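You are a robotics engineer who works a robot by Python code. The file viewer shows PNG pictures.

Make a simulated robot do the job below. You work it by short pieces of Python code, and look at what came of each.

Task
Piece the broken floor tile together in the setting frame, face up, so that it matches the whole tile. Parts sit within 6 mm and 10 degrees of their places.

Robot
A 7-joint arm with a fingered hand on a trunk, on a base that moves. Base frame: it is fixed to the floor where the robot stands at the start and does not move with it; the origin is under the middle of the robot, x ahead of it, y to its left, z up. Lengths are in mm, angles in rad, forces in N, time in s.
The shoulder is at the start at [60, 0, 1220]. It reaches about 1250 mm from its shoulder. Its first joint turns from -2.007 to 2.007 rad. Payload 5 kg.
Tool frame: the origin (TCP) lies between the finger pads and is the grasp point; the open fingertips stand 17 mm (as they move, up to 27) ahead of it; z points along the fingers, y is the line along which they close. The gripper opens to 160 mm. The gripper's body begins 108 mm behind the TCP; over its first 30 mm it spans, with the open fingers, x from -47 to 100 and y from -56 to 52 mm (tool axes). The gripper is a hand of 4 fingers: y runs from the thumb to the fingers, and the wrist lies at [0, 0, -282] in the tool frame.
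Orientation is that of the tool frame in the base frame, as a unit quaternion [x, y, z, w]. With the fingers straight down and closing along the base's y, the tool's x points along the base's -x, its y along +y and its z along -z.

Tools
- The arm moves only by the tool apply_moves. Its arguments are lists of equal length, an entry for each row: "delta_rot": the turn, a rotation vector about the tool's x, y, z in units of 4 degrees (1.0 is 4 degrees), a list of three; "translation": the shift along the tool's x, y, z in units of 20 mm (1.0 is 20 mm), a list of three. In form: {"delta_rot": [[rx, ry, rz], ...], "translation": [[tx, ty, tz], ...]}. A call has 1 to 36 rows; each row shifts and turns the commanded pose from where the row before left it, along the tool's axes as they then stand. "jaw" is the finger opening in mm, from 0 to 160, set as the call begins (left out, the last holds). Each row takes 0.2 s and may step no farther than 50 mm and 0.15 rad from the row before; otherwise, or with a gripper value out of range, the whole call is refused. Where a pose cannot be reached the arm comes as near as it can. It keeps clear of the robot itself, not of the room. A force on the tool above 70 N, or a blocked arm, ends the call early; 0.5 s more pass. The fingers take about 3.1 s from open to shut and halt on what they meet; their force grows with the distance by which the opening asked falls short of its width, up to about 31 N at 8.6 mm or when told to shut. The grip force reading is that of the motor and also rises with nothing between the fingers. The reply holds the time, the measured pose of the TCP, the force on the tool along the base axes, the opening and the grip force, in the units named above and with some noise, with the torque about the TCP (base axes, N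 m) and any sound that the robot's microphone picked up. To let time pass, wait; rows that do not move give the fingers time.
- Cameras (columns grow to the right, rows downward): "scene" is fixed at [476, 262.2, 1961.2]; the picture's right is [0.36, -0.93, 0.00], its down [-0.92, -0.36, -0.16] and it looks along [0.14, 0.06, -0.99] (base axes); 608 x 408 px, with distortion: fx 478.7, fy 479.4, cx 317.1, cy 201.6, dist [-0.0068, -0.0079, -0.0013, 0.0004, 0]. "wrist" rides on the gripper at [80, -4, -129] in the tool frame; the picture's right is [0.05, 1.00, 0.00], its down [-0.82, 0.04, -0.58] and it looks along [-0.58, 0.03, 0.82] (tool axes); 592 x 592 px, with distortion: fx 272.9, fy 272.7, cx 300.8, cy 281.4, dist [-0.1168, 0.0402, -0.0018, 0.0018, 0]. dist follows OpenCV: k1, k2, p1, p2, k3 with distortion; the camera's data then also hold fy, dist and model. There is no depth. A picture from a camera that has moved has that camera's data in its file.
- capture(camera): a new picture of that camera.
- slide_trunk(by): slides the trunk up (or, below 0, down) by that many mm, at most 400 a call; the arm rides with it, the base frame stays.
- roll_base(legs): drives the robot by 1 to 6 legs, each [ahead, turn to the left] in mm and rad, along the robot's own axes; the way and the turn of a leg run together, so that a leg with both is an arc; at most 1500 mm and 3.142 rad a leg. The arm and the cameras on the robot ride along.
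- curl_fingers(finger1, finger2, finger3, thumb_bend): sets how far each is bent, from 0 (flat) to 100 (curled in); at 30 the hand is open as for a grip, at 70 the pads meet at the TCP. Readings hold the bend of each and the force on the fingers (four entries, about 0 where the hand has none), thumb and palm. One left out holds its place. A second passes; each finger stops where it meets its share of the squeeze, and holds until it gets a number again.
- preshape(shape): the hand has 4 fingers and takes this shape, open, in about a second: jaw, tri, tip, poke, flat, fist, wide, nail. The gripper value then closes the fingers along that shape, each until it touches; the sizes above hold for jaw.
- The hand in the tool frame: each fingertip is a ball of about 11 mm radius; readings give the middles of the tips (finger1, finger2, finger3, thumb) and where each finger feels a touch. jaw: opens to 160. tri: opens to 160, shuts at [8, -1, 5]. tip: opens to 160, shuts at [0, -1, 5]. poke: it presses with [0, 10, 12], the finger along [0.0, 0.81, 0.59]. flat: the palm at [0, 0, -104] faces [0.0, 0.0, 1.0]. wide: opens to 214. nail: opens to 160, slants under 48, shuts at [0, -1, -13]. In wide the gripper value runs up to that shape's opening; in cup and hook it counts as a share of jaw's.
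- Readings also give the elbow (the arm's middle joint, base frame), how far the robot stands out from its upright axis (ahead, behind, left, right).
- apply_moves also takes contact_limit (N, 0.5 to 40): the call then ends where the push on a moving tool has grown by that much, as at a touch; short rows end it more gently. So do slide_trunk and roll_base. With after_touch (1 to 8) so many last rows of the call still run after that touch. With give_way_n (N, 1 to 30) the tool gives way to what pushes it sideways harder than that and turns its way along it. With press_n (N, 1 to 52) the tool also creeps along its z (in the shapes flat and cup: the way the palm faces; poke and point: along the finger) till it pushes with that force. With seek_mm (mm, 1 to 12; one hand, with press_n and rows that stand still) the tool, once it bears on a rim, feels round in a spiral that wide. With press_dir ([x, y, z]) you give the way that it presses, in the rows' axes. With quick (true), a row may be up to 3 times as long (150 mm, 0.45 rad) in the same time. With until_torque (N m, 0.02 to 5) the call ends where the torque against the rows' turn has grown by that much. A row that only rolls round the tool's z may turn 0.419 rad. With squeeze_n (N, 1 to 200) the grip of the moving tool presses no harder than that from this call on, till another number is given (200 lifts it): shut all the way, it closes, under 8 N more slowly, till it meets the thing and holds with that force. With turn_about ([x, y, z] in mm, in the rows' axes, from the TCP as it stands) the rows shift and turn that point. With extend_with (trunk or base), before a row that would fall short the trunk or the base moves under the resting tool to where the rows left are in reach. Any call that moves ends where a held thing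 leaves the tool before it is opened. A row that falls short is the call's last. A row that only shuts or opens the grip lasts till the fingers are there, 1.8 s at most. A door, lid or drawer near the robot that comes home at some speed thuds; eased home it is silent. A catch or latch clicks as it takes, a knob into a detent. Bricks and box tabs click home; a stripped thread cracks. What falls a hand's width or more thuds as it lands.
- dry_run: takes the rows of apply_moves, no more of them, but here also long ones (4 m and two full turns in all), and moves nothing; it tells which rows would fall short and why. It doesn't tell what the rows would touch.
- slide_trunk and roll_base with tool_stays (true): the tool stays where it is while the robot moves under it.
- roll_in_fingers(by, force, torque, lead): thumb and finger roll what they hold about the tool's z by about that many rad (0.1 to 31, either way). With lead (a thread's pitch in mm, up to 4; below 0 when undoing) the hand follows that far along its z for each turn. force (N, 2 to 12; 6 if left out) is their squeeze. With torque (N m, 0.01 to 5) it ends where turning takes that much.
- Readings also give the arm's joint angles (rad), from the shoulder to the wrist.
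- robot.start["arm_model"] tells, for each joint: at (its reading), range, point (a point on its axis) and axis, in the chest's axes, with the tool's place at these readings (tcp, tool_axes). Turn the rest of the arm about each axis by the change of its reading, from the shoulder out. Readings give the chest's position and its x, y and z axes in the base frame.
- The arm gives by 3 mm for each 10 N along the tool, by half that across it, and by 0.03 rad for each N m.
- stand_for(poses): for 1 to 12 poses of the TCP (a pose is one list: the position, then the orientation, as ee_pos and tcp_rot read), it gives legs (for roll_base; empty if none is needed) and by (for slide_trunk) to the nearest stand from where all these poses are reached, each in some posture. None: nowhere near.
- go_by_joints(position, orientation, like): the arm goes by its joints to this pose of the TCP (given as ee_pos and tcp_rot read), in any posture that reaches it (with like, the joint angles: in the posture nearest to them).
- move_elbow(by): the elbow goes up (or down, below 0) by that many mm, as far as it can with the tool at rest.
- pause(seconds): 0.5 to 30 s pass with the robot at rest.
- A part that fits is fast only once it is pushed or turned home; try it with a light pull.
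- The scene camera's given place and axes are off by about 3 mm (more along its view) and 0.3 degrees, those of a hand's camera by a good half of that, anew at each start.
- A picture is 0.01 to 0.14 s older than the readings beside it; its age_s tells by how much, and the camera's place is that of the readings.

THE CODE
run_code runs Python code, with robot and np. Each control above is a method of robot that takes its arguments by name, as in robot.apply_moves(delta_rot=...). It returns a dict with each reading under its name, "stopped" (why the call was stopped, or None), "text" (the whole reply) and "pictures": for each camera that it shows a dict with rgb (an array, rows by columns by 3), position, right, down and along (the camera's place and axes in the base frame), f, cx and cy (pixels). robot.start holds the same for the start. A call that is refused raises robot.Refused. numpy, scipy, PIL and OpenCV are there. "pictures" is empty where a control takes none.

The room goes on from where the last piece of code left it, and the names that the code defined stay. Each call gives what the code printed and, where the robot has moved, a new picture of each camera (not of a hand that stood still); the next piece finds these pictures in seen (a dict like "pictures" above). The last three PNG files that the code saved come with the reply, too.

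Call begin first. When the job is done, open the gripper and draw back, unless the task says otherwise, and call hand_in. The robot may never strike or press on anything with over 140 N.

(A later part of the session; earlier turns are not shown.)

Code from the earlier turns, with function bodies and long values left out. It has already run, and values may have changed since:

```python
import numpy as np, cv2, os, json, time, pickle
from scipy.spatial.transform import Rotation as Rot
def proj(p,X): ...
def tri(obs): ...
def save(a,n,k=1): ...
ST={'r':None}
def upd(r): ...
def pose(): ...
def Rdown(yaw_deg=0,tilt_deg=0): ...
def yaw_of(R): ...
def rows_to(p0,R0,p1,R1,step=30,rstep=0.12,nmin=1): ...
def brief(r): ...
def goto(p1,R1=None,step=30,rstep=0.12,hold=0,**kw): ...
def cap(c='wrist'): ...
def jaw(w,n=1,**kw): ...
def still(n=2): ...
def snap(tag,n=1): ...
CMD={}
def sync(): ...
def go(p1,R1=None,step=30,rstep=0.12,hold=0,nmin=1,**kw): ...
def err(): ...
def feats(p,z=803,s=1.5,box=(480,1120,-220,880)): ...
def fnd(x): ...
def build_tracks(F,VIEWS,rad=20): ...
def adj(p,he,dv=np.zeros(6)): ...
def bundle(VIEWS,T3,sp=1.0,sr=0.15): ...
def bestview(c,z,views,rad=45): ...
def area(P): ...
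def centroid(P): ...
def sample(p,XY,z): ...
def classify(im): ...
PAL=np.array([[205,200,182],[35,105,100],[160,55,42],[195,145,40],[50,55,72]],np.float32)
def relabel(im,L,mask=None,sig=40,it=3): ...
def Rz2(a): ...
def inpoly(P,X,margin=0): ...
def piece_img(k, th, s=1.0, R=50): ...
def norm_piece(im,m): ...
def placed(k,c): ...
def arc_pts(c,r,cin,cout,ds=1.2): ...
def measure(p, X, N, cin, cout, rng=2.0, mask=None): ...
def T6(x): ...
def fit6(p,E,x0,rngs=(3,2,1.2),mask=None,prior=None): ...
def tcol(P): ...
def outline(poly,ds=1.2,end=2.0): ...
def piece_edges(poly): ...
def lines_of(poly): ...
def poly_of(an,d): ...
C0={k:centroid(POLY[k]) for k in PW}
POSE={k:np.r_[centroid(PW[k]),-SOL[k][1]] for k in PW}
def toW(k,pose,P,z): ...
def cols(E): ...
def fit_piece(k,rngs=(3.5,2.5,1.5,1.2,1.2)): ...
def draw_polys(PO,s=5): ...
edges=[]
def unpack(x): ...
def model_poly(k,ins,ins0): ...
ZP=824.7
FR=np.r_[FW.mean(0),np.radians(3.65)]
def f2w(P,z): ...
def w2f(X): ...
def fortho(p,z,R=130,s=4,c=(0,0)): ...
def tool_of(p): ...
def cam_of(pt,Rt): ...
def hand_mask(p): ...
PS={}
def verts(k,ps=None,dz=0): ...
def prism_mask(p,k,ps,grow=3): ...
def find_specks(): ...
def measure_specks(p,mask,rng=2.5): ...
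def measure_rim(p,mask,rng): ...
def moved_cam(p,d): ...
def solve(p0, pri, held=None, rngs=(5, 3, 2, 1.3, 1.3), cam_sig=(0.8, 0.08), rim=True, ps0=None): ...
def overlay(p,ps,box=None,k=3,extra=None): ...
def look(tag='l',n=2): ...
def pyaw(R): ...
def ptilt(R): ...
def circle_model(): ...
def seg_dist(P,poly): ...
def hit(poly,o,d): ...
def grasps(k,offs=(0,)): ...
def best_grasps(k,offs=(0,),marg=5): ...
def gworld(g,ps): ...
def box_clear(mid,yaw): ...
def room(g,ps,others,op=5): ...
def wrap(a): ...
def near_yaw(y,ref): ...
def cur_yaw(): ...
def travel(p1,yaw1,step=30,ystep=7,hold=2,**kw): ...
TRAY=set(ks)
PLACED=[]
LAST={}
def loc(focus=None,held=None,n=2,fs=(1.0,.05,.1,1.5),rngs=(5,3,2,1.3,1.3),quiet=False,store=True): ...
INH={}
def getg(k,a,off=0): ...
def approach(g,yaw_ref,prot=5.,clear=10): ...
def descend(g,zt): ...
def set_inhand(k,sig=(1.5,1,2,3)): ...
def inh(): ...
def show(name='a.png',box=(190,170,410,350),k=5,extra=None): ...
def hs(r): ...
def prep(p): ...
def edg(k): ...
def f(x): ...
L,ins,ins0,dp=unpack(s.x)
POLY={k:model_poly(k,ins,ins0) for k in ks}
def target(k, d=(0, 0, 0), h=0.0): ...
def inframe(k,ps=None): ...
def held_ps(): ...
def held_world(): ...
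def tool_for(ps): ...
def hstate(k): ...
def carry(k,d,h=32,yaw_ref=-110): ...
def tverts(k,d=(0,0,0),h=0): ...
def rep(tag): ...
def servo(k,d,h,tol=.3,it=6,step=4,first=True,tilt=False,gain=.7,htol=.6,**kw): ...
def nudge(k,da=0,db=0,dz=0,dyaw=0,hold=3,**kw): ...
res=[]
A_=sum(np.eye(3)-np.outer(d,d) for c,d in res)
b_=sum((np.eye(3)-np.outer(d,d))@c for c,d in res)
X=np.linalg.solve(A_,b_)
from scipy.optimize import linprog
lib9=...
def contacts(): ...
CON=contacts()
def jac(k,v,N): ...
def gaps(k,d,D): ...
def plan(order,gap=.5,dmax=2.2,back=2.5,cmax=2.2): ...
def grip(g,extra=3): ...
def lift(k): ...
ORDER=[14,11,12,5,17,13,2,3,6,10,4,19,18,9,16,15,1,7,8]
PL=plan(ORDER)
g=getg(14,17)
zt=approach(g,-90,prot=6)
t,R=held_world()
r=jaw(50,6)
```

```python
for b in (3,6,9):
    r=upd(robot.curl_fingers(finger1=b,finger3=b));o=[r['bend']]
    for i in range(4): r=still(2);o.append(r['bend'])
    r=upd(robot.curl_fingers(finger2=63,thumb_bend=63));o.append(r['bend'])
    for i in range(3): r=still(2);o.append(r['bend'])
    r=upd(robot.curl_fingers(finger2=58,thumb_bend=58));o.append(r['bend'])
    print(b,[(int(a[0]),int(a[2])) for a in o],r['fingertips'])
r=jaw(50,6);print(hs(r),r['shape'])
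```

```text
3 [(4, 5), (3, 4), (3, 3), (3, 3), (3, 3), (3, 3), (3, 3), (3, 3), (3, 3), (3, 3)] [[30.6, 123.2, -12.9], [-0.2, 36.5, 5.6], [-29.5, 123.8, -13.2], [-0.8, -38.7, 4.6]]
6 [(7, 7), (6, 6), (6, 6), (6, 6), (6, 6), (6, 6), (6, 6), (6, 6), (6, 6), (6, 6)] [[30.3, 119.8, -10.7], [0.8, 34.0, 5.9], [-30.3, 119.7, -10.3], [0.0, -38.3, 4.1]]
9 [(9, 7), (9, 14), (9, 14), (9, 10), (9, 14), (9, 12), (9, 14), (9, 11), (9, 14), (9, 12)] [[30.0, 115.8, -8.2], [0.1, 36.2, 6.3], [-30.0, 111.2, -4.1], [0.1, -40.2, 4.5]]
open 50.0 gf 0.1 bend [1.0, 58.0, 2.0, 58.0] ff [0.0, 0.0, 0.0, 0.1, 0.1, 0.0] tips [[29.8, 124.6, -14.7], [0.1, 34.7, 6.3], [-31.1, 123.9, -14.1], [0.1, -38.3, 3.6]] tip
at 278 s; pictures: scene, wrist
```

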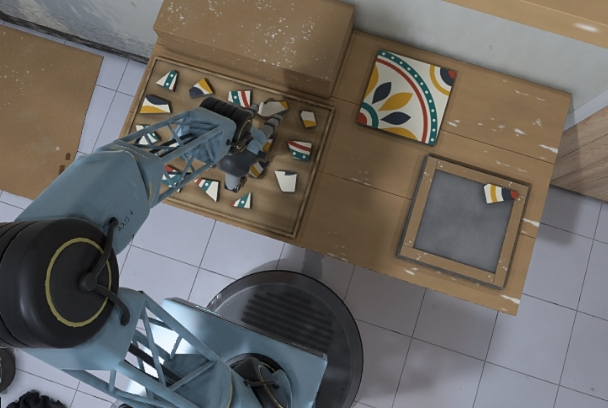

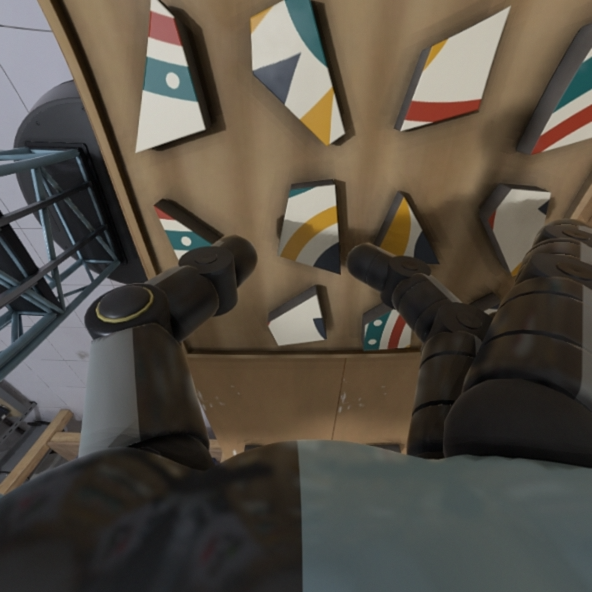

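```python
def descend(g,zt,tol=.6):
    k=g['k'];mid,yw,*_=gworld(g,PS[k]);R=Rdown(yw)
    r=go([mid[0],mid[1],zt+.3],R,step=3,hold=3,contact_limit=3)
    if r['stopped']: raise RuntimeError(r['text'])
    loc(k,n=1,quiet=True)
    for i in range(4):
        mid,yw,*_=gworld(g,PS[k]);e=np.r_[mid[:2],zt]-CMD['p'];et=CMD['R'].inv().apply(e)
        if abs(et[0])<tol and abs(et[1])<1.2 and abs(e[2])<.55: break
        go(CMD['p']+e*.65,hold=3);loc(k,n=1,quiet=True)
    mid,yw,*_=gworld(g,PS[k]);print('  at grip: err(tool)',CMD['R'].inv().apply(CMD['p']-np.r_[mid[:2],zt]).round(2),np.degrees((CMD['R']*Rdown(yw).inv()).as_rotvec()).round(2),'it',i,ST['r']['force'])
def grip(g,short=10,sq=8):
    k=g['k'];before=PS[k]
    r=jaw(float(g['w']-short),1,squeeze_n=sq);o=[r['bend']]
    for i in range(3): r=still(2);o.append(r['bend'])
    print('  grip',hs(r),[(int(a[0]),int(a[2])) for a in o])
    set_inhand(k);INH['bias']=0.;loc(held=k,quiet=True,rngs=(7,5,3,2,1.3,1.3))
    INH['bias']=PS[k][0][2]-before[0][2];t,R=held_world()
    print('  on tray: bias %.2f shift %s turn %.2f tilt %s inhand %s'%(INH['bias'],(t-before[0]).round(2),wrap(pyaw(R)-pyaw(before[1])),ptilt(R).round(2),held_ps()[0].round(2)),LAST['info'][k])
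    return r
loc(14,fs=(2,.05,.1,3),rngs=(7,5,3,2,1.3,1.3))
zt=ZP+7;mid,yw,*_=gworld(g,PS[14]);go([mid[0],mid[1],zt+15],Rdown(yw),step=8,hold=3);loc(14)
descend(g,zt);grip(g);show('a.png',(100,50,592,400),3)
```

```text
loc tool [658.4  516.99 871.13] err [-0.04  0.3  -0.34] [-0.43 -0.18 -0.01] sd [0.2  0.16 0.11] {14: (213, 239, 0.1)}
  loc tool [663.43 517.13 846.77] err [-0.39  1.56  0.07] [ 0.15  0.26 -0.24] sd [0.17 0.14 0.1 ] {14: (219, 239, 0.09)}
  at grip: err(tool) [-0.31 -0.13 -0.49] [ 0.29 -0.18  0.27] it 0 [-0.1, 0.4, -0.7]
  grip open 35.6 gf 8.0 bend [27.0, 62.0, 26.0, 61.0] ff [0.1, 5.5, 0.3, 0.0, 5.2, 0.0] tips [[29.8, 95.3, 4.3], [-0.1, 27.7, 6.2], [-30.7, 95.7, 4.9], [0.2, -29.8, 4.2]] [(12, 12), (26, 26), (27, 26), (27, 26)]
  on tray: bias 0.52 shift [-0.62 -0.38 -0.  ] turn 0.12 tilt [ 0.06 -0.43] inhand [-2.18  0.67  7.54] (181, 239, 0.09)
at 285 s; pictures: scene, wrist, a.png
```

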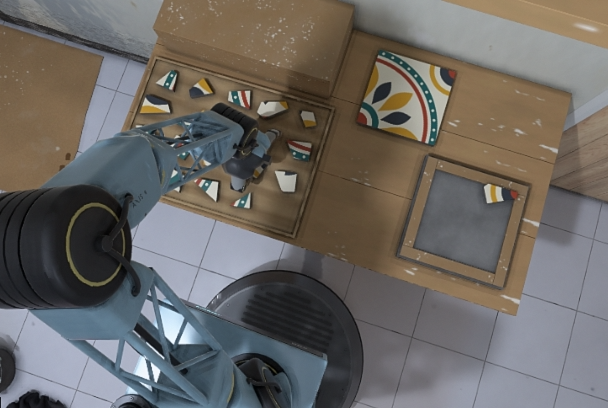

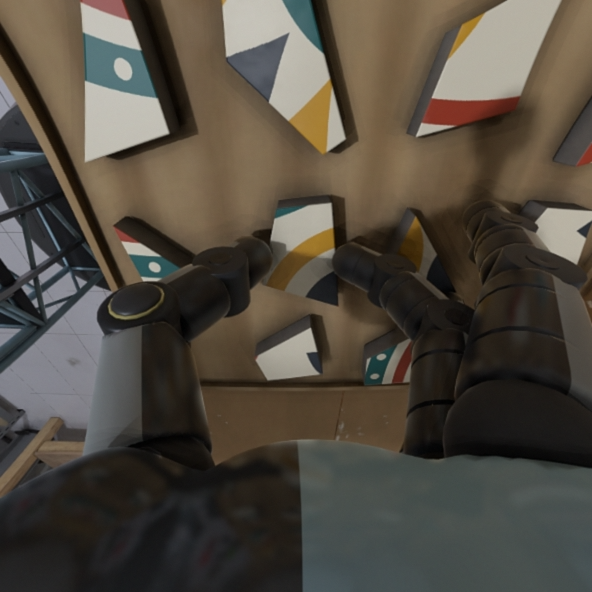

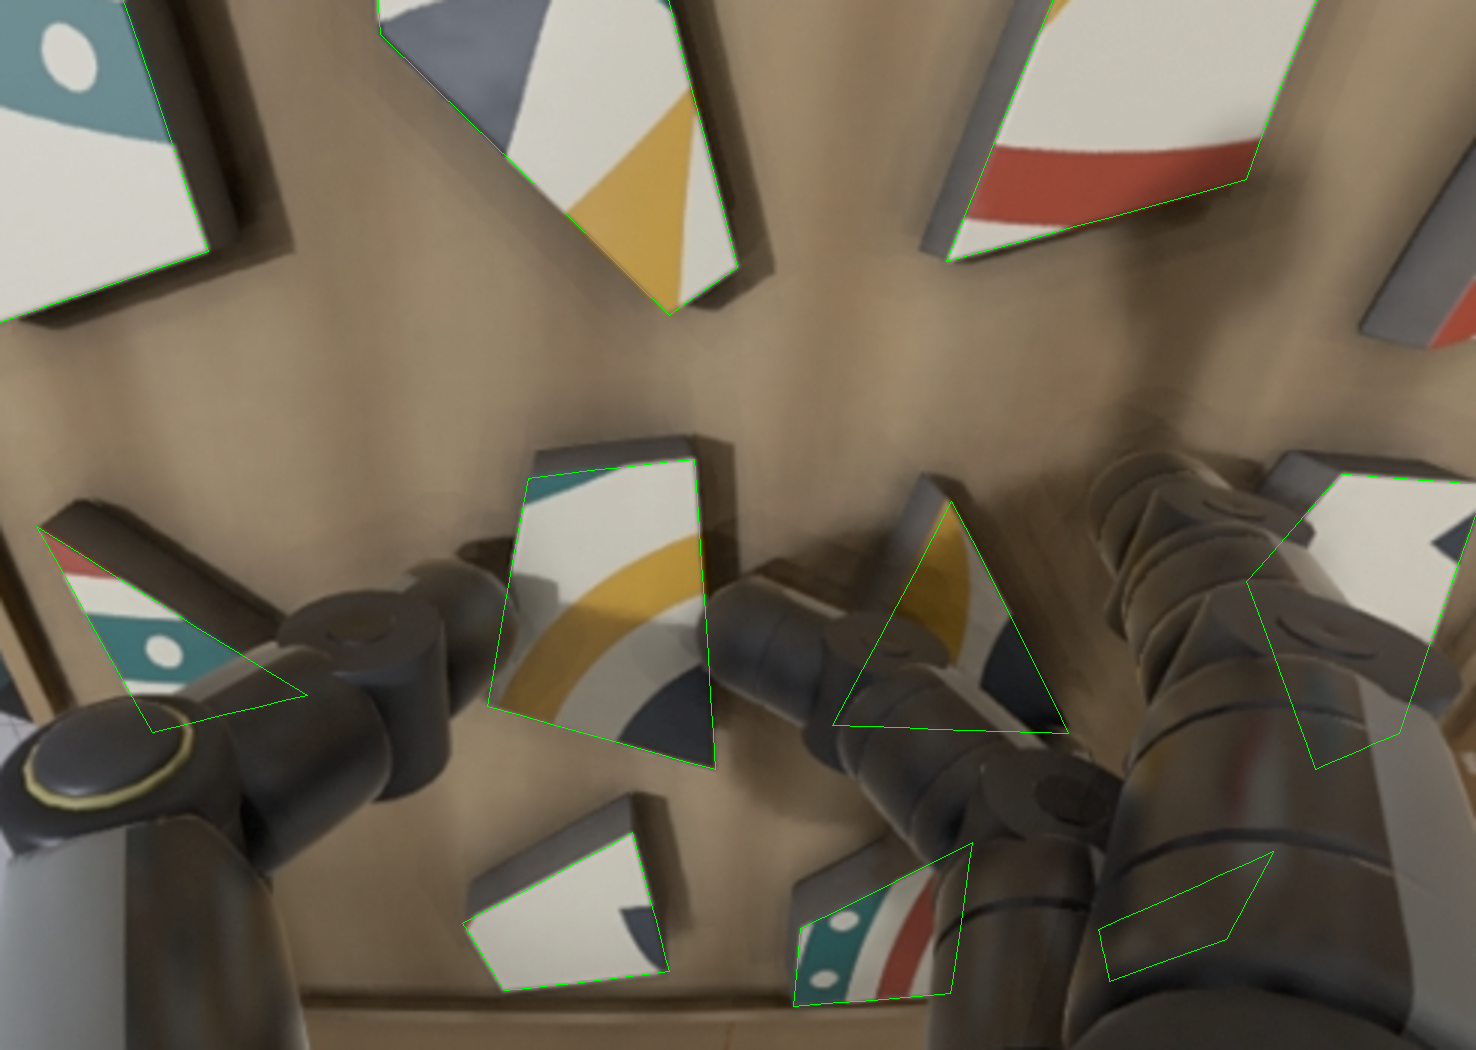

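```python
def spare(b=4,n=4):
    for i in range(n):
        r=upd(robot.curl_fingers(finger1=b,finger3=b))
        if max(r['bend'][0],r['bend'][2])<=b+3: break
    return r
r=spare();print(hs(r));lift(14)
PL=plan(ORDER);tg,insp,c=PL[14]
carry(14,insp);servo(14,insp,19,it=1,tilt=True);servo(14,insp,18,tol=.5,first=False);print(hs(ST['r']),gaps(14,inframe(14,held_world()),{k:inframe(k) for k in PLACED}));show(box=(100,100,500,400),k=3)
```

```text
open 139.6 gf 5.1 bend [5.0, 62.0, 9.0, 61.0] ff [0.0, 5.3, 0.1, 0.0, 5.4, 0.0] tips [[30.3, 120.6, -11.6], [-0.1, 27.7, 6.2], [-30.0, 117.2, -8.0], [0.2, -29.8, 4.2]]
  lifted: z 833.6 tilt [-0.14 -2.16] inhand [0.25 0.53 8.62] F None (35, 239, 0.15) [0.1, 0.1, 0.0, 0.0, 0.1, 0.1] [4.0, 68.0, 9.0, 63.0]
   held 14: d [-1.88 -0.06 -1.71] h 79.96 tilt [ 0.86 -2.08] inhand [0.6  0.92 9.93] [0.182, 0.665, -0.618, 1.709, 0.463, 0.925, -1.3]
   held 14: d [-2.46  2.28  1.  ] h 31.00 tilt [ 0.5  -1.99] inhand [0.06 0.54 9.23] F [-0.08, 0.31, -0.18] 
   held 14: d [-2.29  2.64 -0.21] h 20.54 tilt [-0.01  0.03] inhand [0.86 0.43 9.17] F [-0.49, -0.02, 0.26] 
   held 14: d [0.03 1.79 0.29] h 17.97 tilt [-0.05  0.03] inhand [0.96 1.56 8.69] F [0.02, -0.15, -0.12] 
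   held 14: d [ 0.59  1.57 -0.94] h 18.49 tilt [-0.1 -0. ] inhand [0.69 3.02 8.04] F [0.06, -0.26, 0.4] 
   held 14: d [-1.93  2.88  1.13] h 18.73 tilt [-0.14  0.01] inhand [1.67 2.99 7.64] F [0.04, 0.16, 0.08] 
   held 14: d [-1.73  2.17  0.19] h 18.19 tilt [-0.16  0.07] inhand [2.17 1.85 7.94] F [0.05, 0.39, 0.0] 
   held 14: d [-2.52  2.55 -0.55] h 17.88 tilt [-0.19  0.07] inhand [2.67 1.21 8.28] F [0.37, 0.17, 0.15] 
   held 14: d [-2.84  1.01 -0.3 ] h 18.82 tilt [-0.26  0.07] inhand [2.44 0.36 7.98] F [-0.24, -0.18, 0.25] 
open 133.5 gf 0.1 bend [5.0, 68.0, 9.0, 63.0] ff [0.0, 0.1, 0.1, 0.0, 0.0, 0.0] tips [[29.9, 121.4, -12.4], [-0.1, 16.8, 3.2], [-30.0, 117.2, -8.0], [-0.7, -23.3, 2.5]] {'w+0-1': [1.8, 1.6], 20: [4.1, 3.8]}
at 307 s; pictures: scene, wrist, a.png
```

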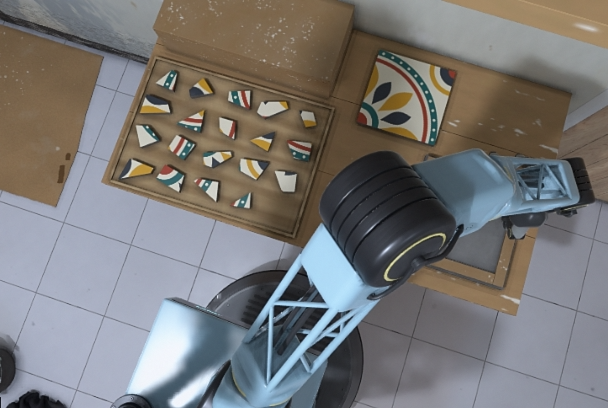

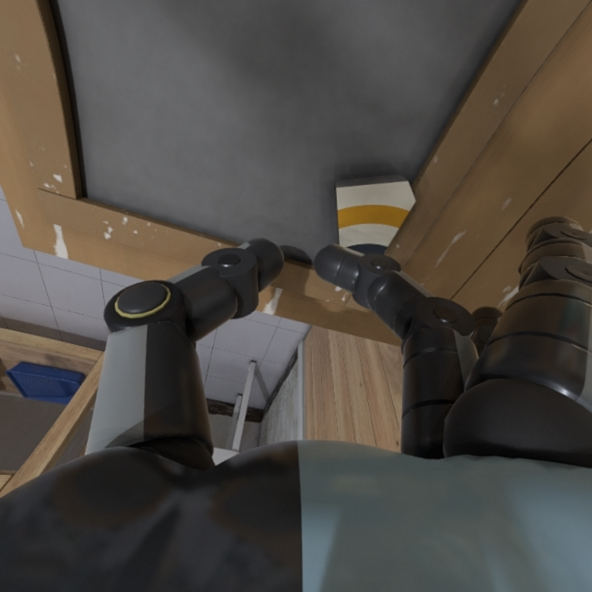

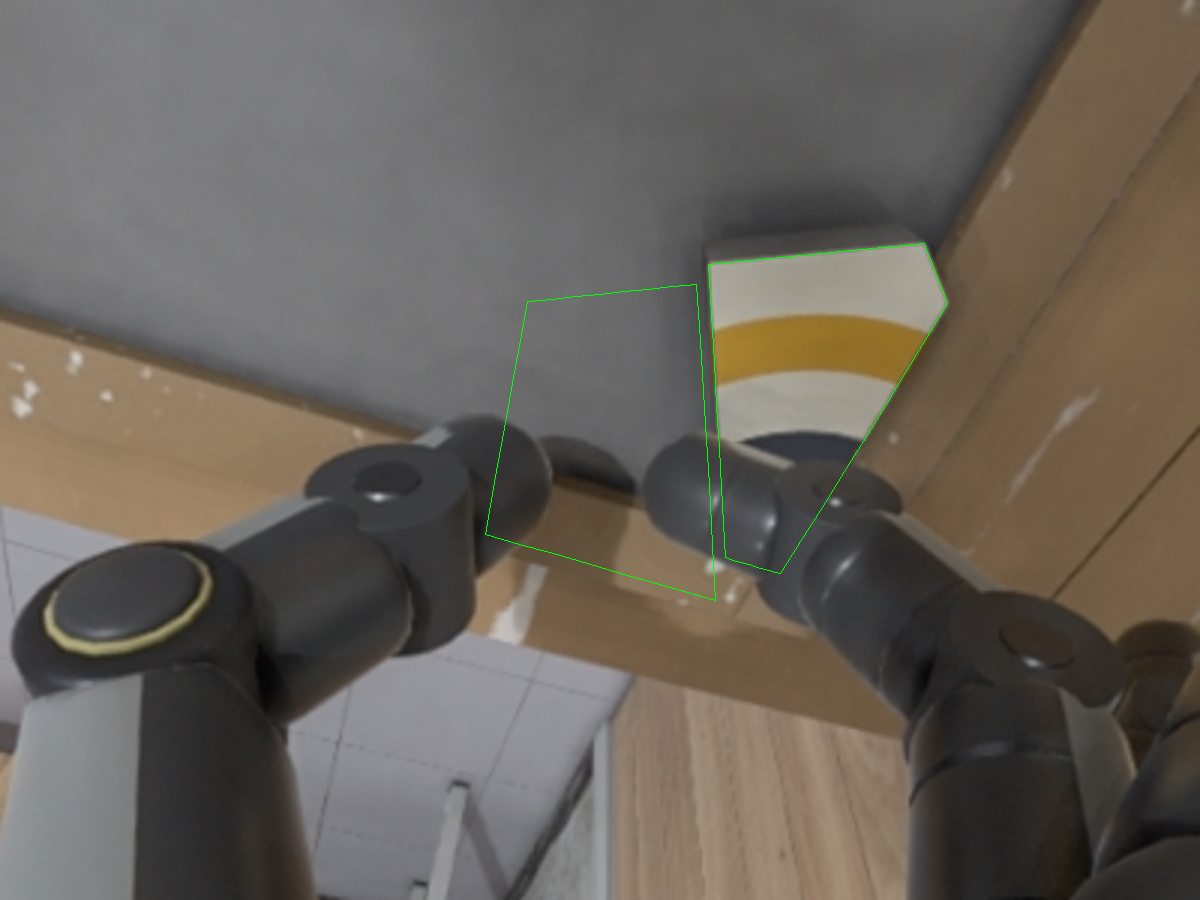

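```python
TRAY.add(14)
def holding(r=None):
    r=r or ST['r'];return r['finger forces'][1]>1.5 and r['finger forces'][4]>1.5
def check_hold(k):
    i=LAST['info'].get(k,(0,1))
    if not holding() or i[0]<.35*i[1]: raise RuntimeError('shard %d not held / not seen: %s %s'%(k,i,hs(ST['r'])))
def lift(k,h=26):
    r=go(CMD['p']+[0,0,4],step=1.3,hold=2)
    if r['stopped']: raise RuntimeError(r['text'])
    loc(held=k,quiet=True,n=1);check_hold(k);a=held_ps()[0].round(2)
    r=go(CMD['p']+[0,0,h-4],step=5,hold=3)
    if r['stopped']: raise RuntimeError(r['text'])
    loc(held=k,quiet=True);check_hold(k);t,R=held_world();TRAY.discard(k)
    print('  lifted: z %.1f tilt %s inhand %s -> %s F %s'%(t[2],ptilt(R).round(2),a,held_ps()[0].round(2),r.get('mean force')),LAST['info'][k],r['finger forces'],r['bend']);return r
def carry(k,d,h=32,yaw_ref=-110):
    r=go([CMD['p'][0],CMD['p'][1],930],step=12)
    if r['stopped'] or not holding(): raise RuntimeError(r['text'])
    pt,Rt=tool_for(target(k,d,h));yw=near_yaw(yaw_of(Rt),yaw_ref)
    travel([pt[0],pt[1],930],yw,step=24,ystep=6)
    loc(held=k,quiet=True,rngs=(7,5,3,2,1.3,1.3));check_hold(k);print('  ',hstate(k),ST['r']['joint angles'])
    servo(k,d,h,it=1,step=14);check_hold(k)
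def render_piece(k,th,s,R):
    g=R-(np.arange(int(2*R*s))+.5)/s;G=np.stack(np.meshgrid(g,g,indexing='ij'),-1);P=G@Rz2(th)+C0[k]
    m=inpoly(POLY[k],P);ring=inpoly(POLY[k],P,-2.5)&~m;im=PAL[tcol(P)];im[~m]=[85,72,55];return im.astype(np.float32),(m|ring)
def refind(k,p,z,c=None,rad=25,dth=40):
    t,R=PS[k];c=t[:2] if c is None else np.array(c,float);RR=55+rad
    g=RR-(np.arange(2*RR)+.5);G=np.stack(np.meshgrid(g+c[0],g+c[1],indexing='ij'),-1);I=sample(p,G,z).astype(np.float32);best=(-9,)
    for th in np.radians(pyaw(R)+np.arange(-dth,dth+.1,2)):
        T,m=render_piece(k,th,1,55);sc=cv2.matchTemplate(I,T,cv2.TM_CCOEFF_NORMED,mask=np.repeat(m[...,None],3,2).astype(np.float32));sc=np.nan_to_num(sc,nan=-1,posinf=-1,neginf=-1)
        i,j=np.unravel_index(sc.argmax(),sc.shape)
        if sc[i,j]>best[0]: best=(sc[i,j],th,c[0]+rad-i,c[1]+rad-j)
    print('  refind',k,'score %.2f'%best[0],'shift',(np.array(best[2:])-t[:2]).round(1),'turn %.1f'%wrap(np.degrees(best[1])-pyaw(R)))
    PS[k]=(np.r_[best[2:],z],Rot.from_euler('z',best[1]));return best[0]
go(CMD['p']*[1,1,0]+[0,0,930],Rdown(cur_yaw()));r=upd(robot.preshape(shape='tip'))
PS[14]=(np.r_[663.2,515.2,ZP],Rot.from_euler('z',POSE[14][2]))
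travel([690,500,930],-20,jaw=60);go([700,510,885],hold=2)
p=look();refind(14,p,ZP);loc([14,9,15,4],fs=(1.5,.05,.1,2));print({k:(PS[k][0][:2]-POSE[k][:2]).round(1) for k in (14,9,4)});show('a.png',(0,0,592,400),3)
```

```text
refind 14 score 0.94 shift [-2. -2.] turn 2.0
  loc tool [702.21 508.43 882.57] err [ 2.21 -1.57 -2.43] [-0.25  0.23  0.13] sd [0.2  0.19 0.15] {14: (232, 239, 0.1), 9: (171, 172, 0.08), 15: (144, 158, 0.06), 4: (150, 162, 0.07)}
{14: array([ 0.8, -1.2]), 9: array([-0.6,  0.9]), 4: array([0.2, 0. ])}
at 316 s; pictures: scene, wrist, a.png
```

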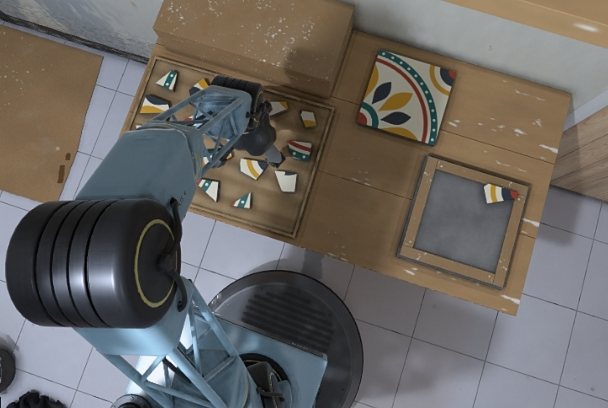

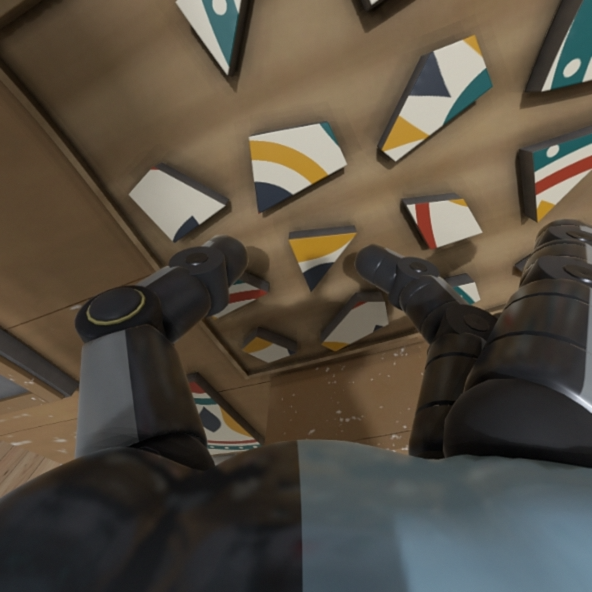

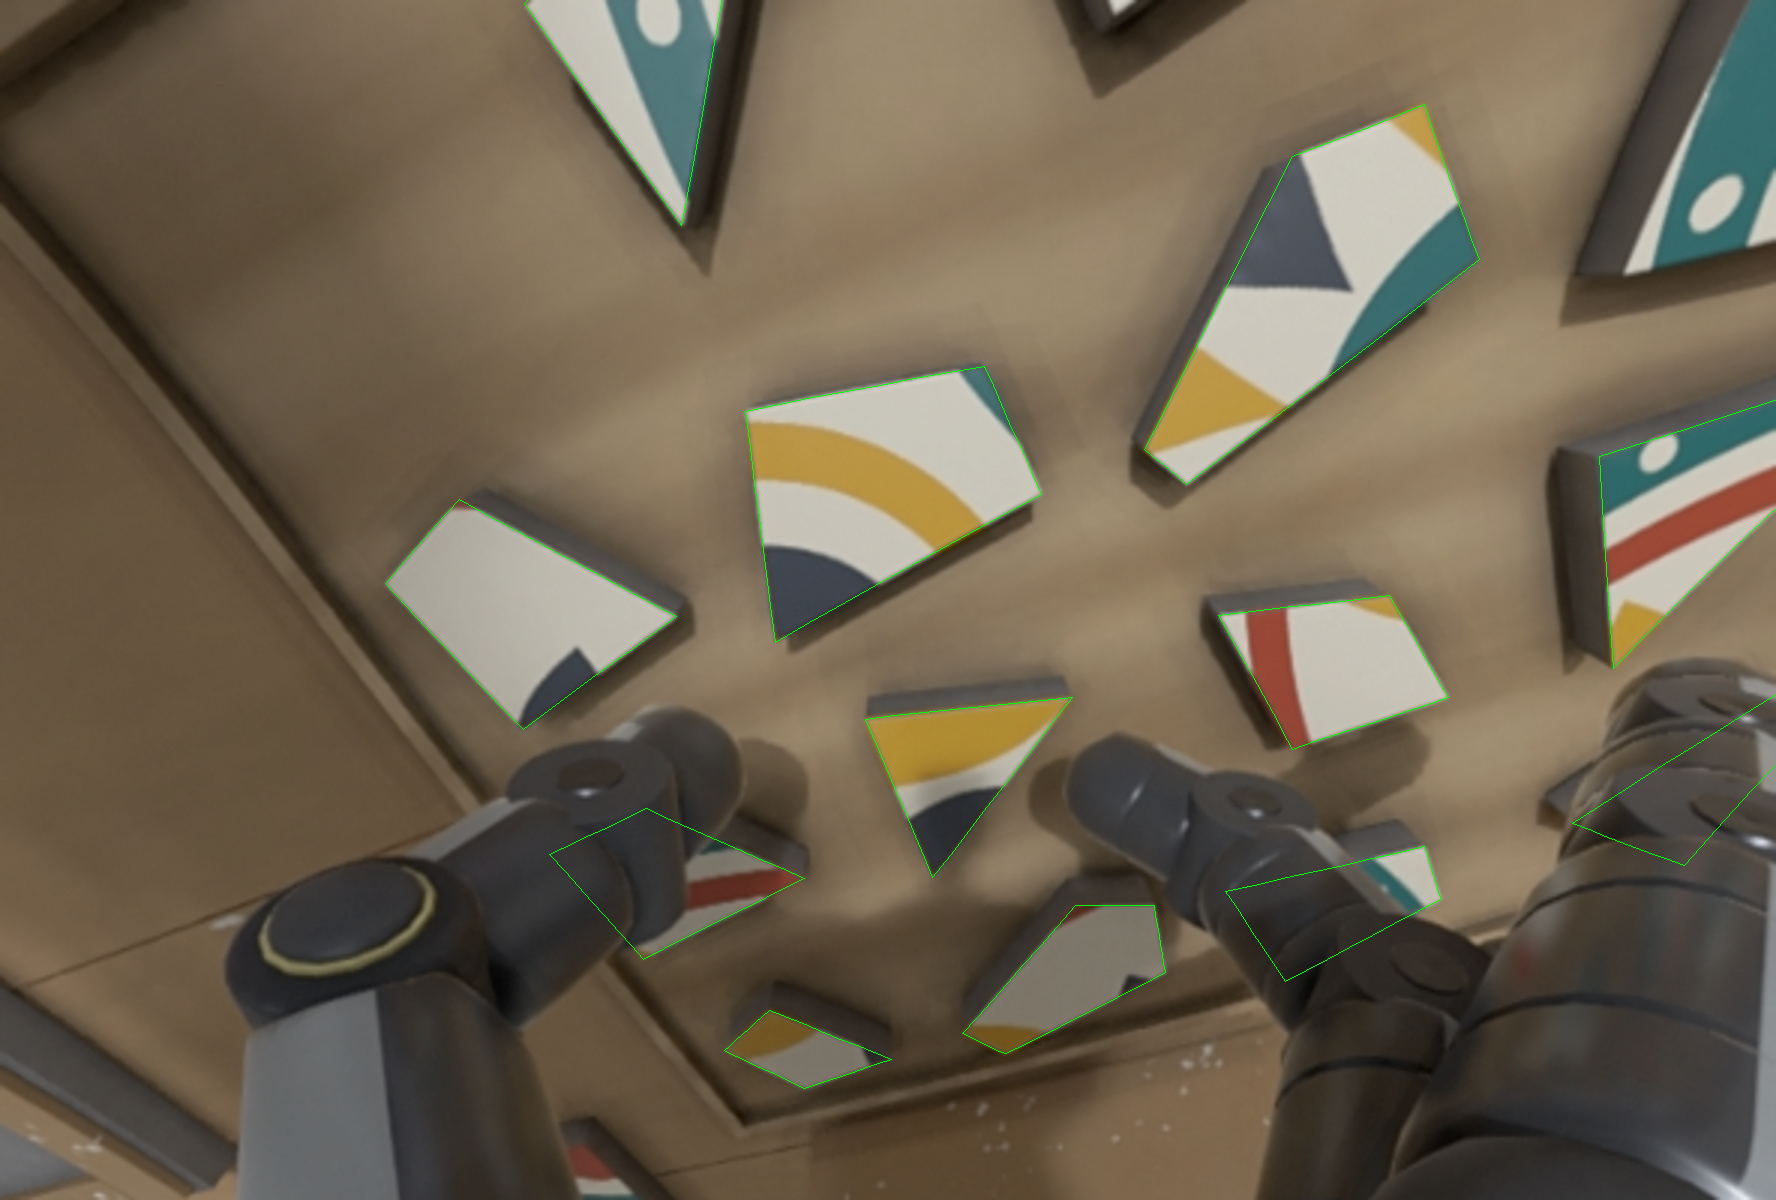

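```python
def approach(g,yaw_ref,top=5.5,clear=9):
    k=g['k'];mid,yw,*_=gworld(g,PS[k]);yw=near_yaw(yw,yaw_ref)
    if CMD['p'][2]<925: go([CMD['p'][0],CMD['p'][1],930],step=20)
    travel([mid[0],mid[1],930],yw,jaw=float(g['w']+clear))
    zt=PS[k][0][2]+top
    go([mid[0],mid[1],zt+34],Rdown(yw),step=18,hold=2);loc(k,n=1,quiet=True,rngs=(7,5,3,2,1.3,1.3))
    mid,yw,*_=gworld(g,PS[k]);go([mid[0],mid[1],zt+17],Rdown(yw),step=8,hold=3);loc(k,n=1)
    i=LAST['info'][k]
    if i[0]<.5*i[1]: raise RuntimeError('poor match')
    return zt
def after_grip(k,before):
    set_inhand(k);INH['bias']=0.;loc(held=k,quiet=True,rngs=(7,5,3,2,1.3,1.3))
    INH['bias']=PS[k][0][2]-before[0][2];t,R=held_world()
    print('  on tray: bias %.2f shift %s turn %.2f tilt %s inhand %s'%(INH['bias'],(t-before[0]).round(2),wrap(pyaw(R)-pyaw(before[1])),ptilt(R).round(2),held_ps()[0].round(2)),LAST['info'][k])
def grip2(g,delta=1.2,sq=10):
    k=g['k'];before=PS[k]
    r=jaw(float(g['w']+1),2,squeeze_n=sq);print('  near',hs(r))
    b=float(70-(g['w']-4.7)/4+delta)
    r=upd(robot.curl_fingers(finger1=4,finger3=4,finger2=b,thumb_bend=b));r=still(3);print('  grip',b,hs(r))
    after_grip(k,before);return r
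zt=approach(g,-90,top=5.2);descend(g,zt);grip2(g);lift(14);show()
```

```text
loc tool [659.31 514.99 847.82] err [-0.31  0.25  0.92] [ 0.34 -0.09 -0.02] sd [0.17 0.14 0.1 ] {14: (218, 239, 0.09)}
  at grip: err(tool) [-0.47  0.43 -0.  ] [ 0.1   0.33 -0.09] it 3 [0.3, 0.5, -0.2]
  near open 40.4 gf 0.0 bend [3.0, 60.0, 3.0, 60.0] ff [0.0, 0.0, 0.0, 0.0, 0.4, 0.0] tips [[30.3, 121.6, -12.7], [0.5, 30.9, 5.4], [-30.2, 121.0, -11.3], [0.3, -32.5, 4.7]]
  grip 62.46530690923303 open 138.1 gf 3.8 bend [5.0, 61.0, 5.0, 62.0] ff [0.0, 3.3, 0.0, 0.0, 3.9, 0.0] tips [[29.6, 118.6, -9.6], [0.1, 27.5, 7.2], [-30.2, 120.1, -10.9], [-0.1, -29.8, 4.7]]
  on tray: bias 0.05 shift [ 0.33 -0.3  -0.  ] turn -0.18 tilt [-0.1  -0.27] inhand [-1.87  1.12  5.33] (177, 239, 0.08)
  lifted: z 850.1 tilt [3.96 0.07] inhand [-1.77  2.98  5.13] -> [-1.82  3.01  5.14] F [-0.09, -0.41, -1.14] (186, 239, 0.08) [0.0, 4.5, 0.0, 0.0, 4.5, 0.0] [6.0, 60.0, 5.0, 61.0]
at 334 s; pictures: scene, wrist, a.png
```

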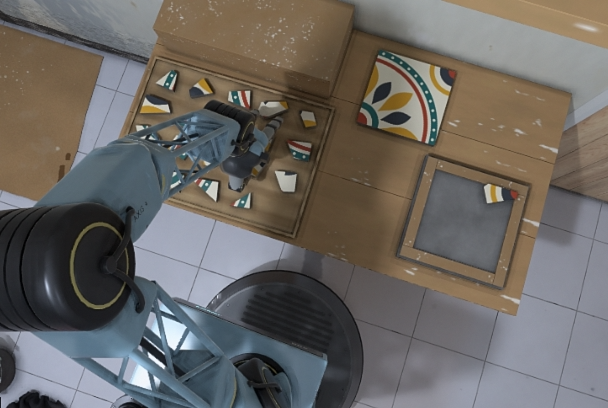

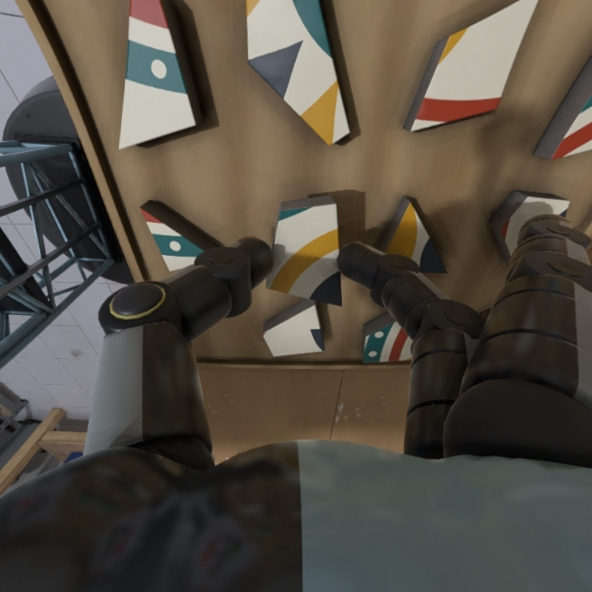

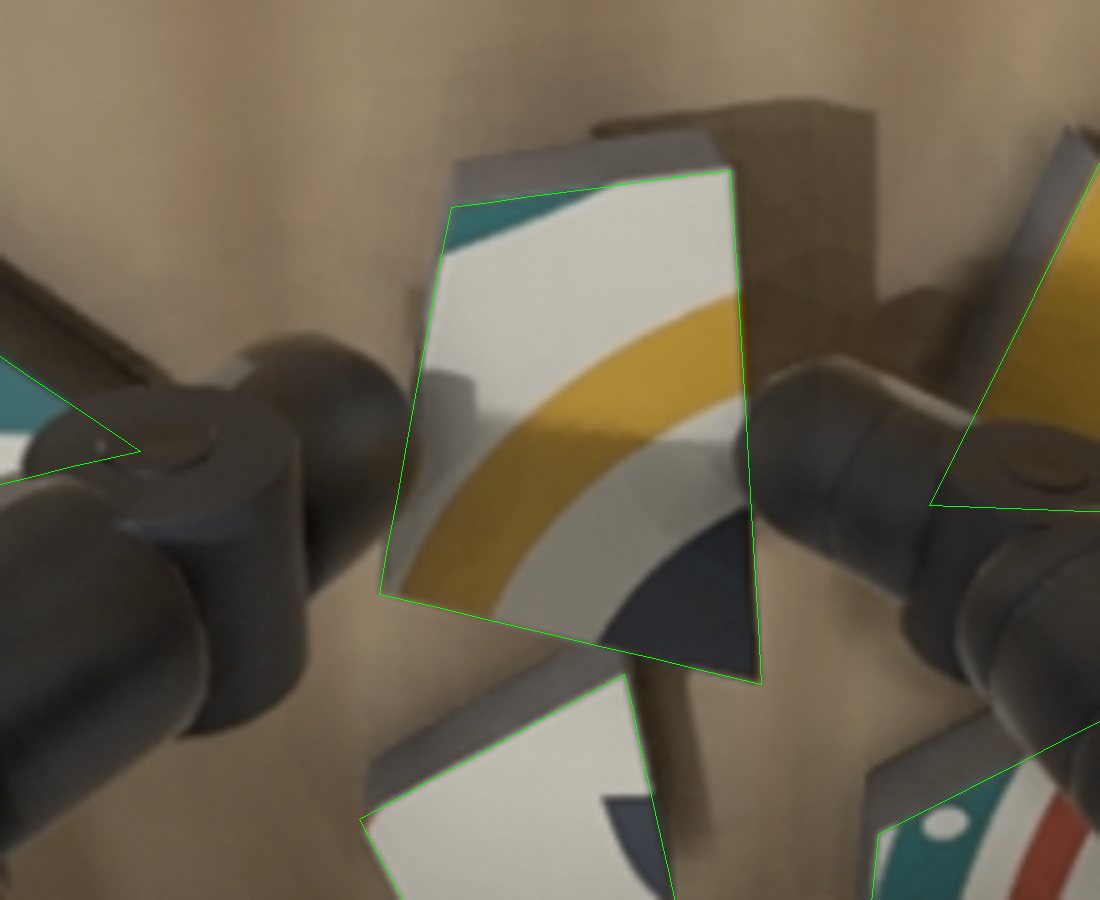

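```python
print(hs(ST['r']))
t,R=held_world();r=go(CMD['p']-[0,0,t[2]-ZP-.5],step=5,hold=2)
r=jaw(float(g['w']+9),4);TRAY.add(14);PS[14]=(np.r_[t[:2],ZP],Rot.from_euler('z',pyaw(R),degrees=True))
print(hs(r));loc(14,fs=(2,.05,.1,3),rngs=(7,5,3,2,1.3,1.3))
def grip(g,short=10,sq=10):
    k=g['k'];before=PS[k]
    r=jaw(float(g['w']-short),1,squeeze_n=sq);r=still(5)
    print('  grip',hs(r));after_grip(k,before);return r
descend(g,ZP+5.3);grip(g);lift(14);print(hs(ST['r']))
r=upd(robot.pause(seconds=4));loc(held=14,quiet=True);print(inh(),hs(r))
r=spare();loc(held=14,quiet=True);print(inh(),hs(r))
r=go(CMD['p']+[0,0,5],step=2,hold=5);loc(held=14,quiet=True);print(inh(),hs(r));show()
```

```text
open 136.2 gf 4.1 bend [6.0, 60.0, 5.0, 61.0] ff [0.0, 4.5, 0.0, 0.0, 4.5, 0.0] tips [[29.6, 118.6, -9.6], [-0.4, 29.8, 6.9], [-29.5, 120.8, -12.4], [0.0, -27.4, 2.6]]
open 47.5 gf 0.0 bend [1.0, 58.0, 2.0, 58.0] ff [0.1, 0.1, 0.0, 0.0, 0.1, 0.1] tips [[29.8, 124.8, -14.9], [0.0, 35.0, 5.8], [-30.6, 124.3, -14.9], [0.1, -36.8, 4.6]]
  loc tool [658.16 514.17 831.16] err [-1.45 -0.2   0.82] [ 0.02 -0.03  0.01] sd [0.16 0.13 0.1 ] {14: (211, 239, 0.1)}
  at grip: err(tool) [-0.12 -0.85  0.36] [ 0.28 -0.16 -0.08] it 2 [0.2, 0.4, 0.3]
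  grip open 35.6 gf 9.9 bend [26.0, 61.0, 27.0, 62.0] ff [0.1, 8.5, 0.1, 0.0, 8.4, 0.0] tips [[29.6, 95.5, 2.9], [0.1, 27.6, 5.9], [-29.6, 95.7, 4.4], [-0.2, -28.5, 4.0]]
  on tray: bias 0.54 shift [ 0.04 -0.38 -0.  ] turn -0.03 tilt [ 0.01 -0.29] inhand [-2.38  2.18  4.7 ] (172, 239, 0.08)
  lifted: z 851.1 tilt [ 0.3  -0.34] inhand [-2.38  2.17  4.69] -> [-2.33  2.15  4.55] F [-0.01, -0.03, -0.52] (183, 239, 0.09) [0.0, 8.5, 0.0, 0.1, 8.4, 0.0] [26.0, 61.0, 27.0, 62.0]
open 35.6 gf 9.8 bend [26.0, 61.0, 27.0, 62.0] ff [0.0, 8.5, 0.0, 0.1, 8.4, 0.0] tips [[29.6, 95.5, 2.9], [0.1, 27.6, 5.9], [-29.6, 95.7, 4.4], [-0.2, -28.5, 4.0]]
inhand t [-1.98  2.12  3.97] yaw 106.72 | world z 851.69 tilt [ 0.37 -0.33] open 35.6 gf 10.1 bend [26.0, 61.0, 27.0, 62.0] ff [0.1, 8.6, 0.0, 0.0, 8.3, 0.1] tips [[29.6, 95.5, 2.9], [0.1, 27.6, 5.9], [-29.6, 95.7, 4.4], [-0.2, -28.5, 4.0]]
inhand t [-1.95  1.99  3.98] yaw 106.73 | world z 851.69 tilt [ 0.44 -0.38] open 138.4 gf 8.2 bend [6.0, 61.0, 3.0, 61.0] ff [0.0, 8.7, 0.1, 0.1, 8.6, 0.1] tips [[30.2, 121.0, -11.7], [0.1, 27.6, 5.9], [-29.7, 122.6, -12.0], [-0.2, -28.5, 4.0]]
inhand t [-2.08  2.    4.2 ] yaw 106.72 | world z 857.07 tilt [ 0.31 -0.28] open 138.3 gf 8.6 bend [6.0, 61.0, 3.0, 61.0] ff [0.1, 8.7, 0.1, 0.0, 8.5, 0.0] tips [[30.0, 120.4, -12.2], [0.1, 27.6, 5.9], [-29.7, 122.6, -12.0], [-0.2, -28.5, 4.0]]
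at 353 s; pictures: scene, wrist, a.png
```

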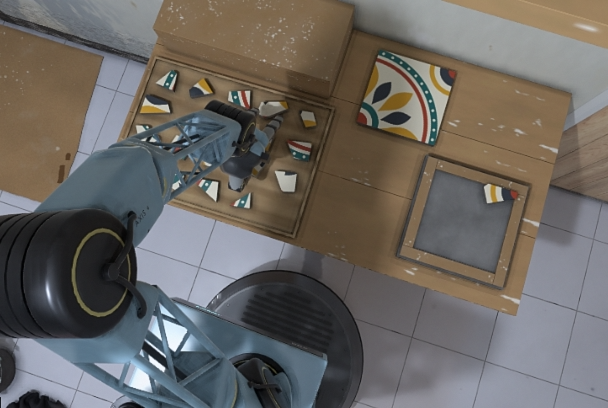

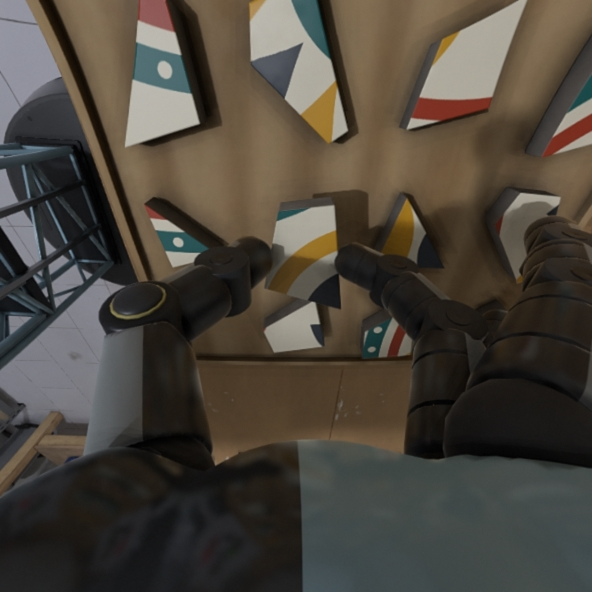

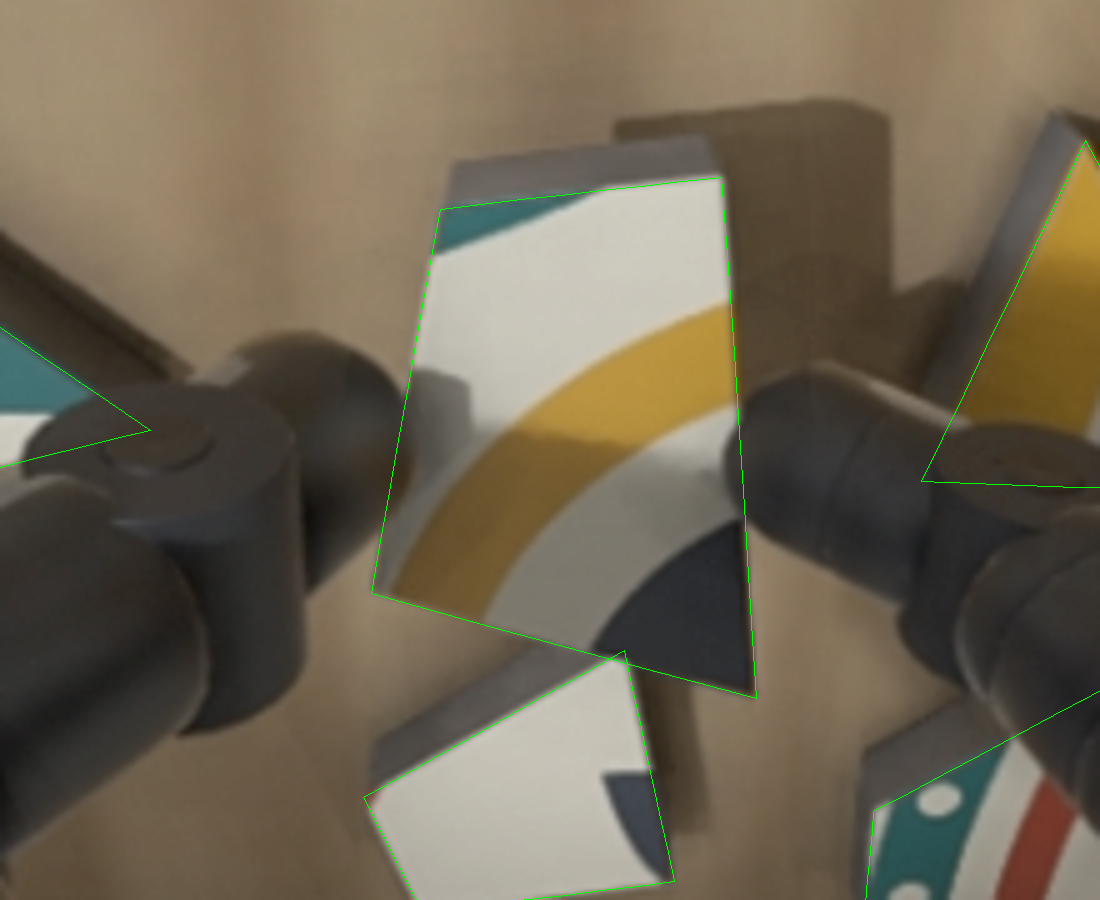

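```python
def flat(ps,z): return (np.r_[ps[0][:2],z],Rot.from_euler('z',pyaw(ps[1]),degrees=True))
def droptest(k,g,h,how):
    t,R=held_world();r=go(CMD['p']-[0,0,t[2]-ZP-h],step=5,hold=4);loc(held=k,quiet=True);ps=held_world()
    r=how();r=still(2);TRAY.add(k);PS[k]=flat(ps,ZP);loc(k,fs=(2,.05,.1,3),rngs=(7,5,3,2,1.3,1.3),quiet=True)
    print('DROP from %.1f: shift(tool)'%(ps[0][2]-ZP),CMD['R'].inv().apply(PS[k][0]-ps[0])[:2].round(2),'turn %.2f'%wrap(pyaw(PS[k][1])-pyaw(ps[1])),LAST['info'][k],[l for l in r['text'].split('\n') if 'sound' in l or 'hear' in l])
droptest(14,g,12.5,lambda:jaw(float(g['w']+9),3))
descend(g,ZP+6.2);grip(g,sq=12);lift(14,18);r=upd(robot.pause(seconds=3));loc(held=14,quiet=True);print(inh())
droptest(14,g,12,lambda:jaw(float(g['w']+9),3))
descend(g,ZP+5.7);grip(g,sq=10);lift(14,18)
droptest(14,g,12,lambda:jaw(float(g['w']+3),3))
```

```text
DROP from 11.6: shift(tool) [-0.29  1.21] turn 1.10 (215, 239, 0.08) []
  at grip: err(tool) [-0.52 -0.56 -0.36] [-0.3   0.04  0.13] it 0 [-0.2, 0.1, -0.6]
  grip open 34.7 gf 12.3 bend [22.0, 62.0, 27.0, 61.0] ff [0.0, 9.6, 0.1, 0.0, 9.1, 0.0] tips [[30.6, 100.0, 2.7], [0.3, 26.9, 5.9], [-30.0, 94.9, 4.5], [0.7, -30.0, 3.3]]
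  on tray: bias 0.29 shift [-1.22 -0.32  0.  ] turn -0.05 tilt [-0.08 -0.28] inhand [-1.73  0.54  6.54] (180, 239, 0.09)
  lifted: z 843.4 tilt [ 0.06 -0.31] inhand [-1.62  0.49  6.33] -> [-1.57  0.46  6.21] F [-0.03, 0.23, -0.4] (186, 239, 0.08) [0.0, 9.6, 0.0, 0.1, 8.8, 0.1] [23.0, 62.0, 27.0, 61.0]
inhand t [-1.39  0.45  5.89] yaw 106.96 | world z 843.58 tilt [ 0.15 -0.3 ]
DROP from 12.1: shift(tool) [-0.39 -0.91] turn 0.83 (212, 239, 0.1) []
  at grip: err(tool) [ 0.56  0.39 -0.52] [ 0.14  0.18 -0.16] it 0 [-0.3, 0.4, -0.3]
  grip open 34.0 gf 10.3 bend [24.0, 62.0, 23.0, 61.0] ff [0.0, 7.8, 0.3, 0.0, 7.3, 0.0] tips [[30.6, 98.3, 2.9], [0.8, 25.8, 6.1], [-30.0, 99.1, 3.4], [0.4, -30.0, 4.1]]
  on tray: bias 0.60 shift [-1.48 -0.5  -0.  ] turn -0.30 tilt [ 0.23 -0.49] inhand [-2.86  0.11  6.49] (173, 239, 0.09)
  lifted: z 842.7 tilt [-0.09 -0.56] inhand [-2.83 -0.15  6.53] -> [-2.86 -0.15  6.6 ] F [-0.24, 0.09, -0.45] (184, 239, 0.08) [0.0, 7.5, 0.0, 0.1, 6.9, 0.1] [27.0, 62.0, 25.0, 61.0]
DROP from 11.9: shift(tool) [ 0.51 -0.13] turn 2.45 (207, 239, 0.1) []
at 381 s; pictures: scene, wrist
```

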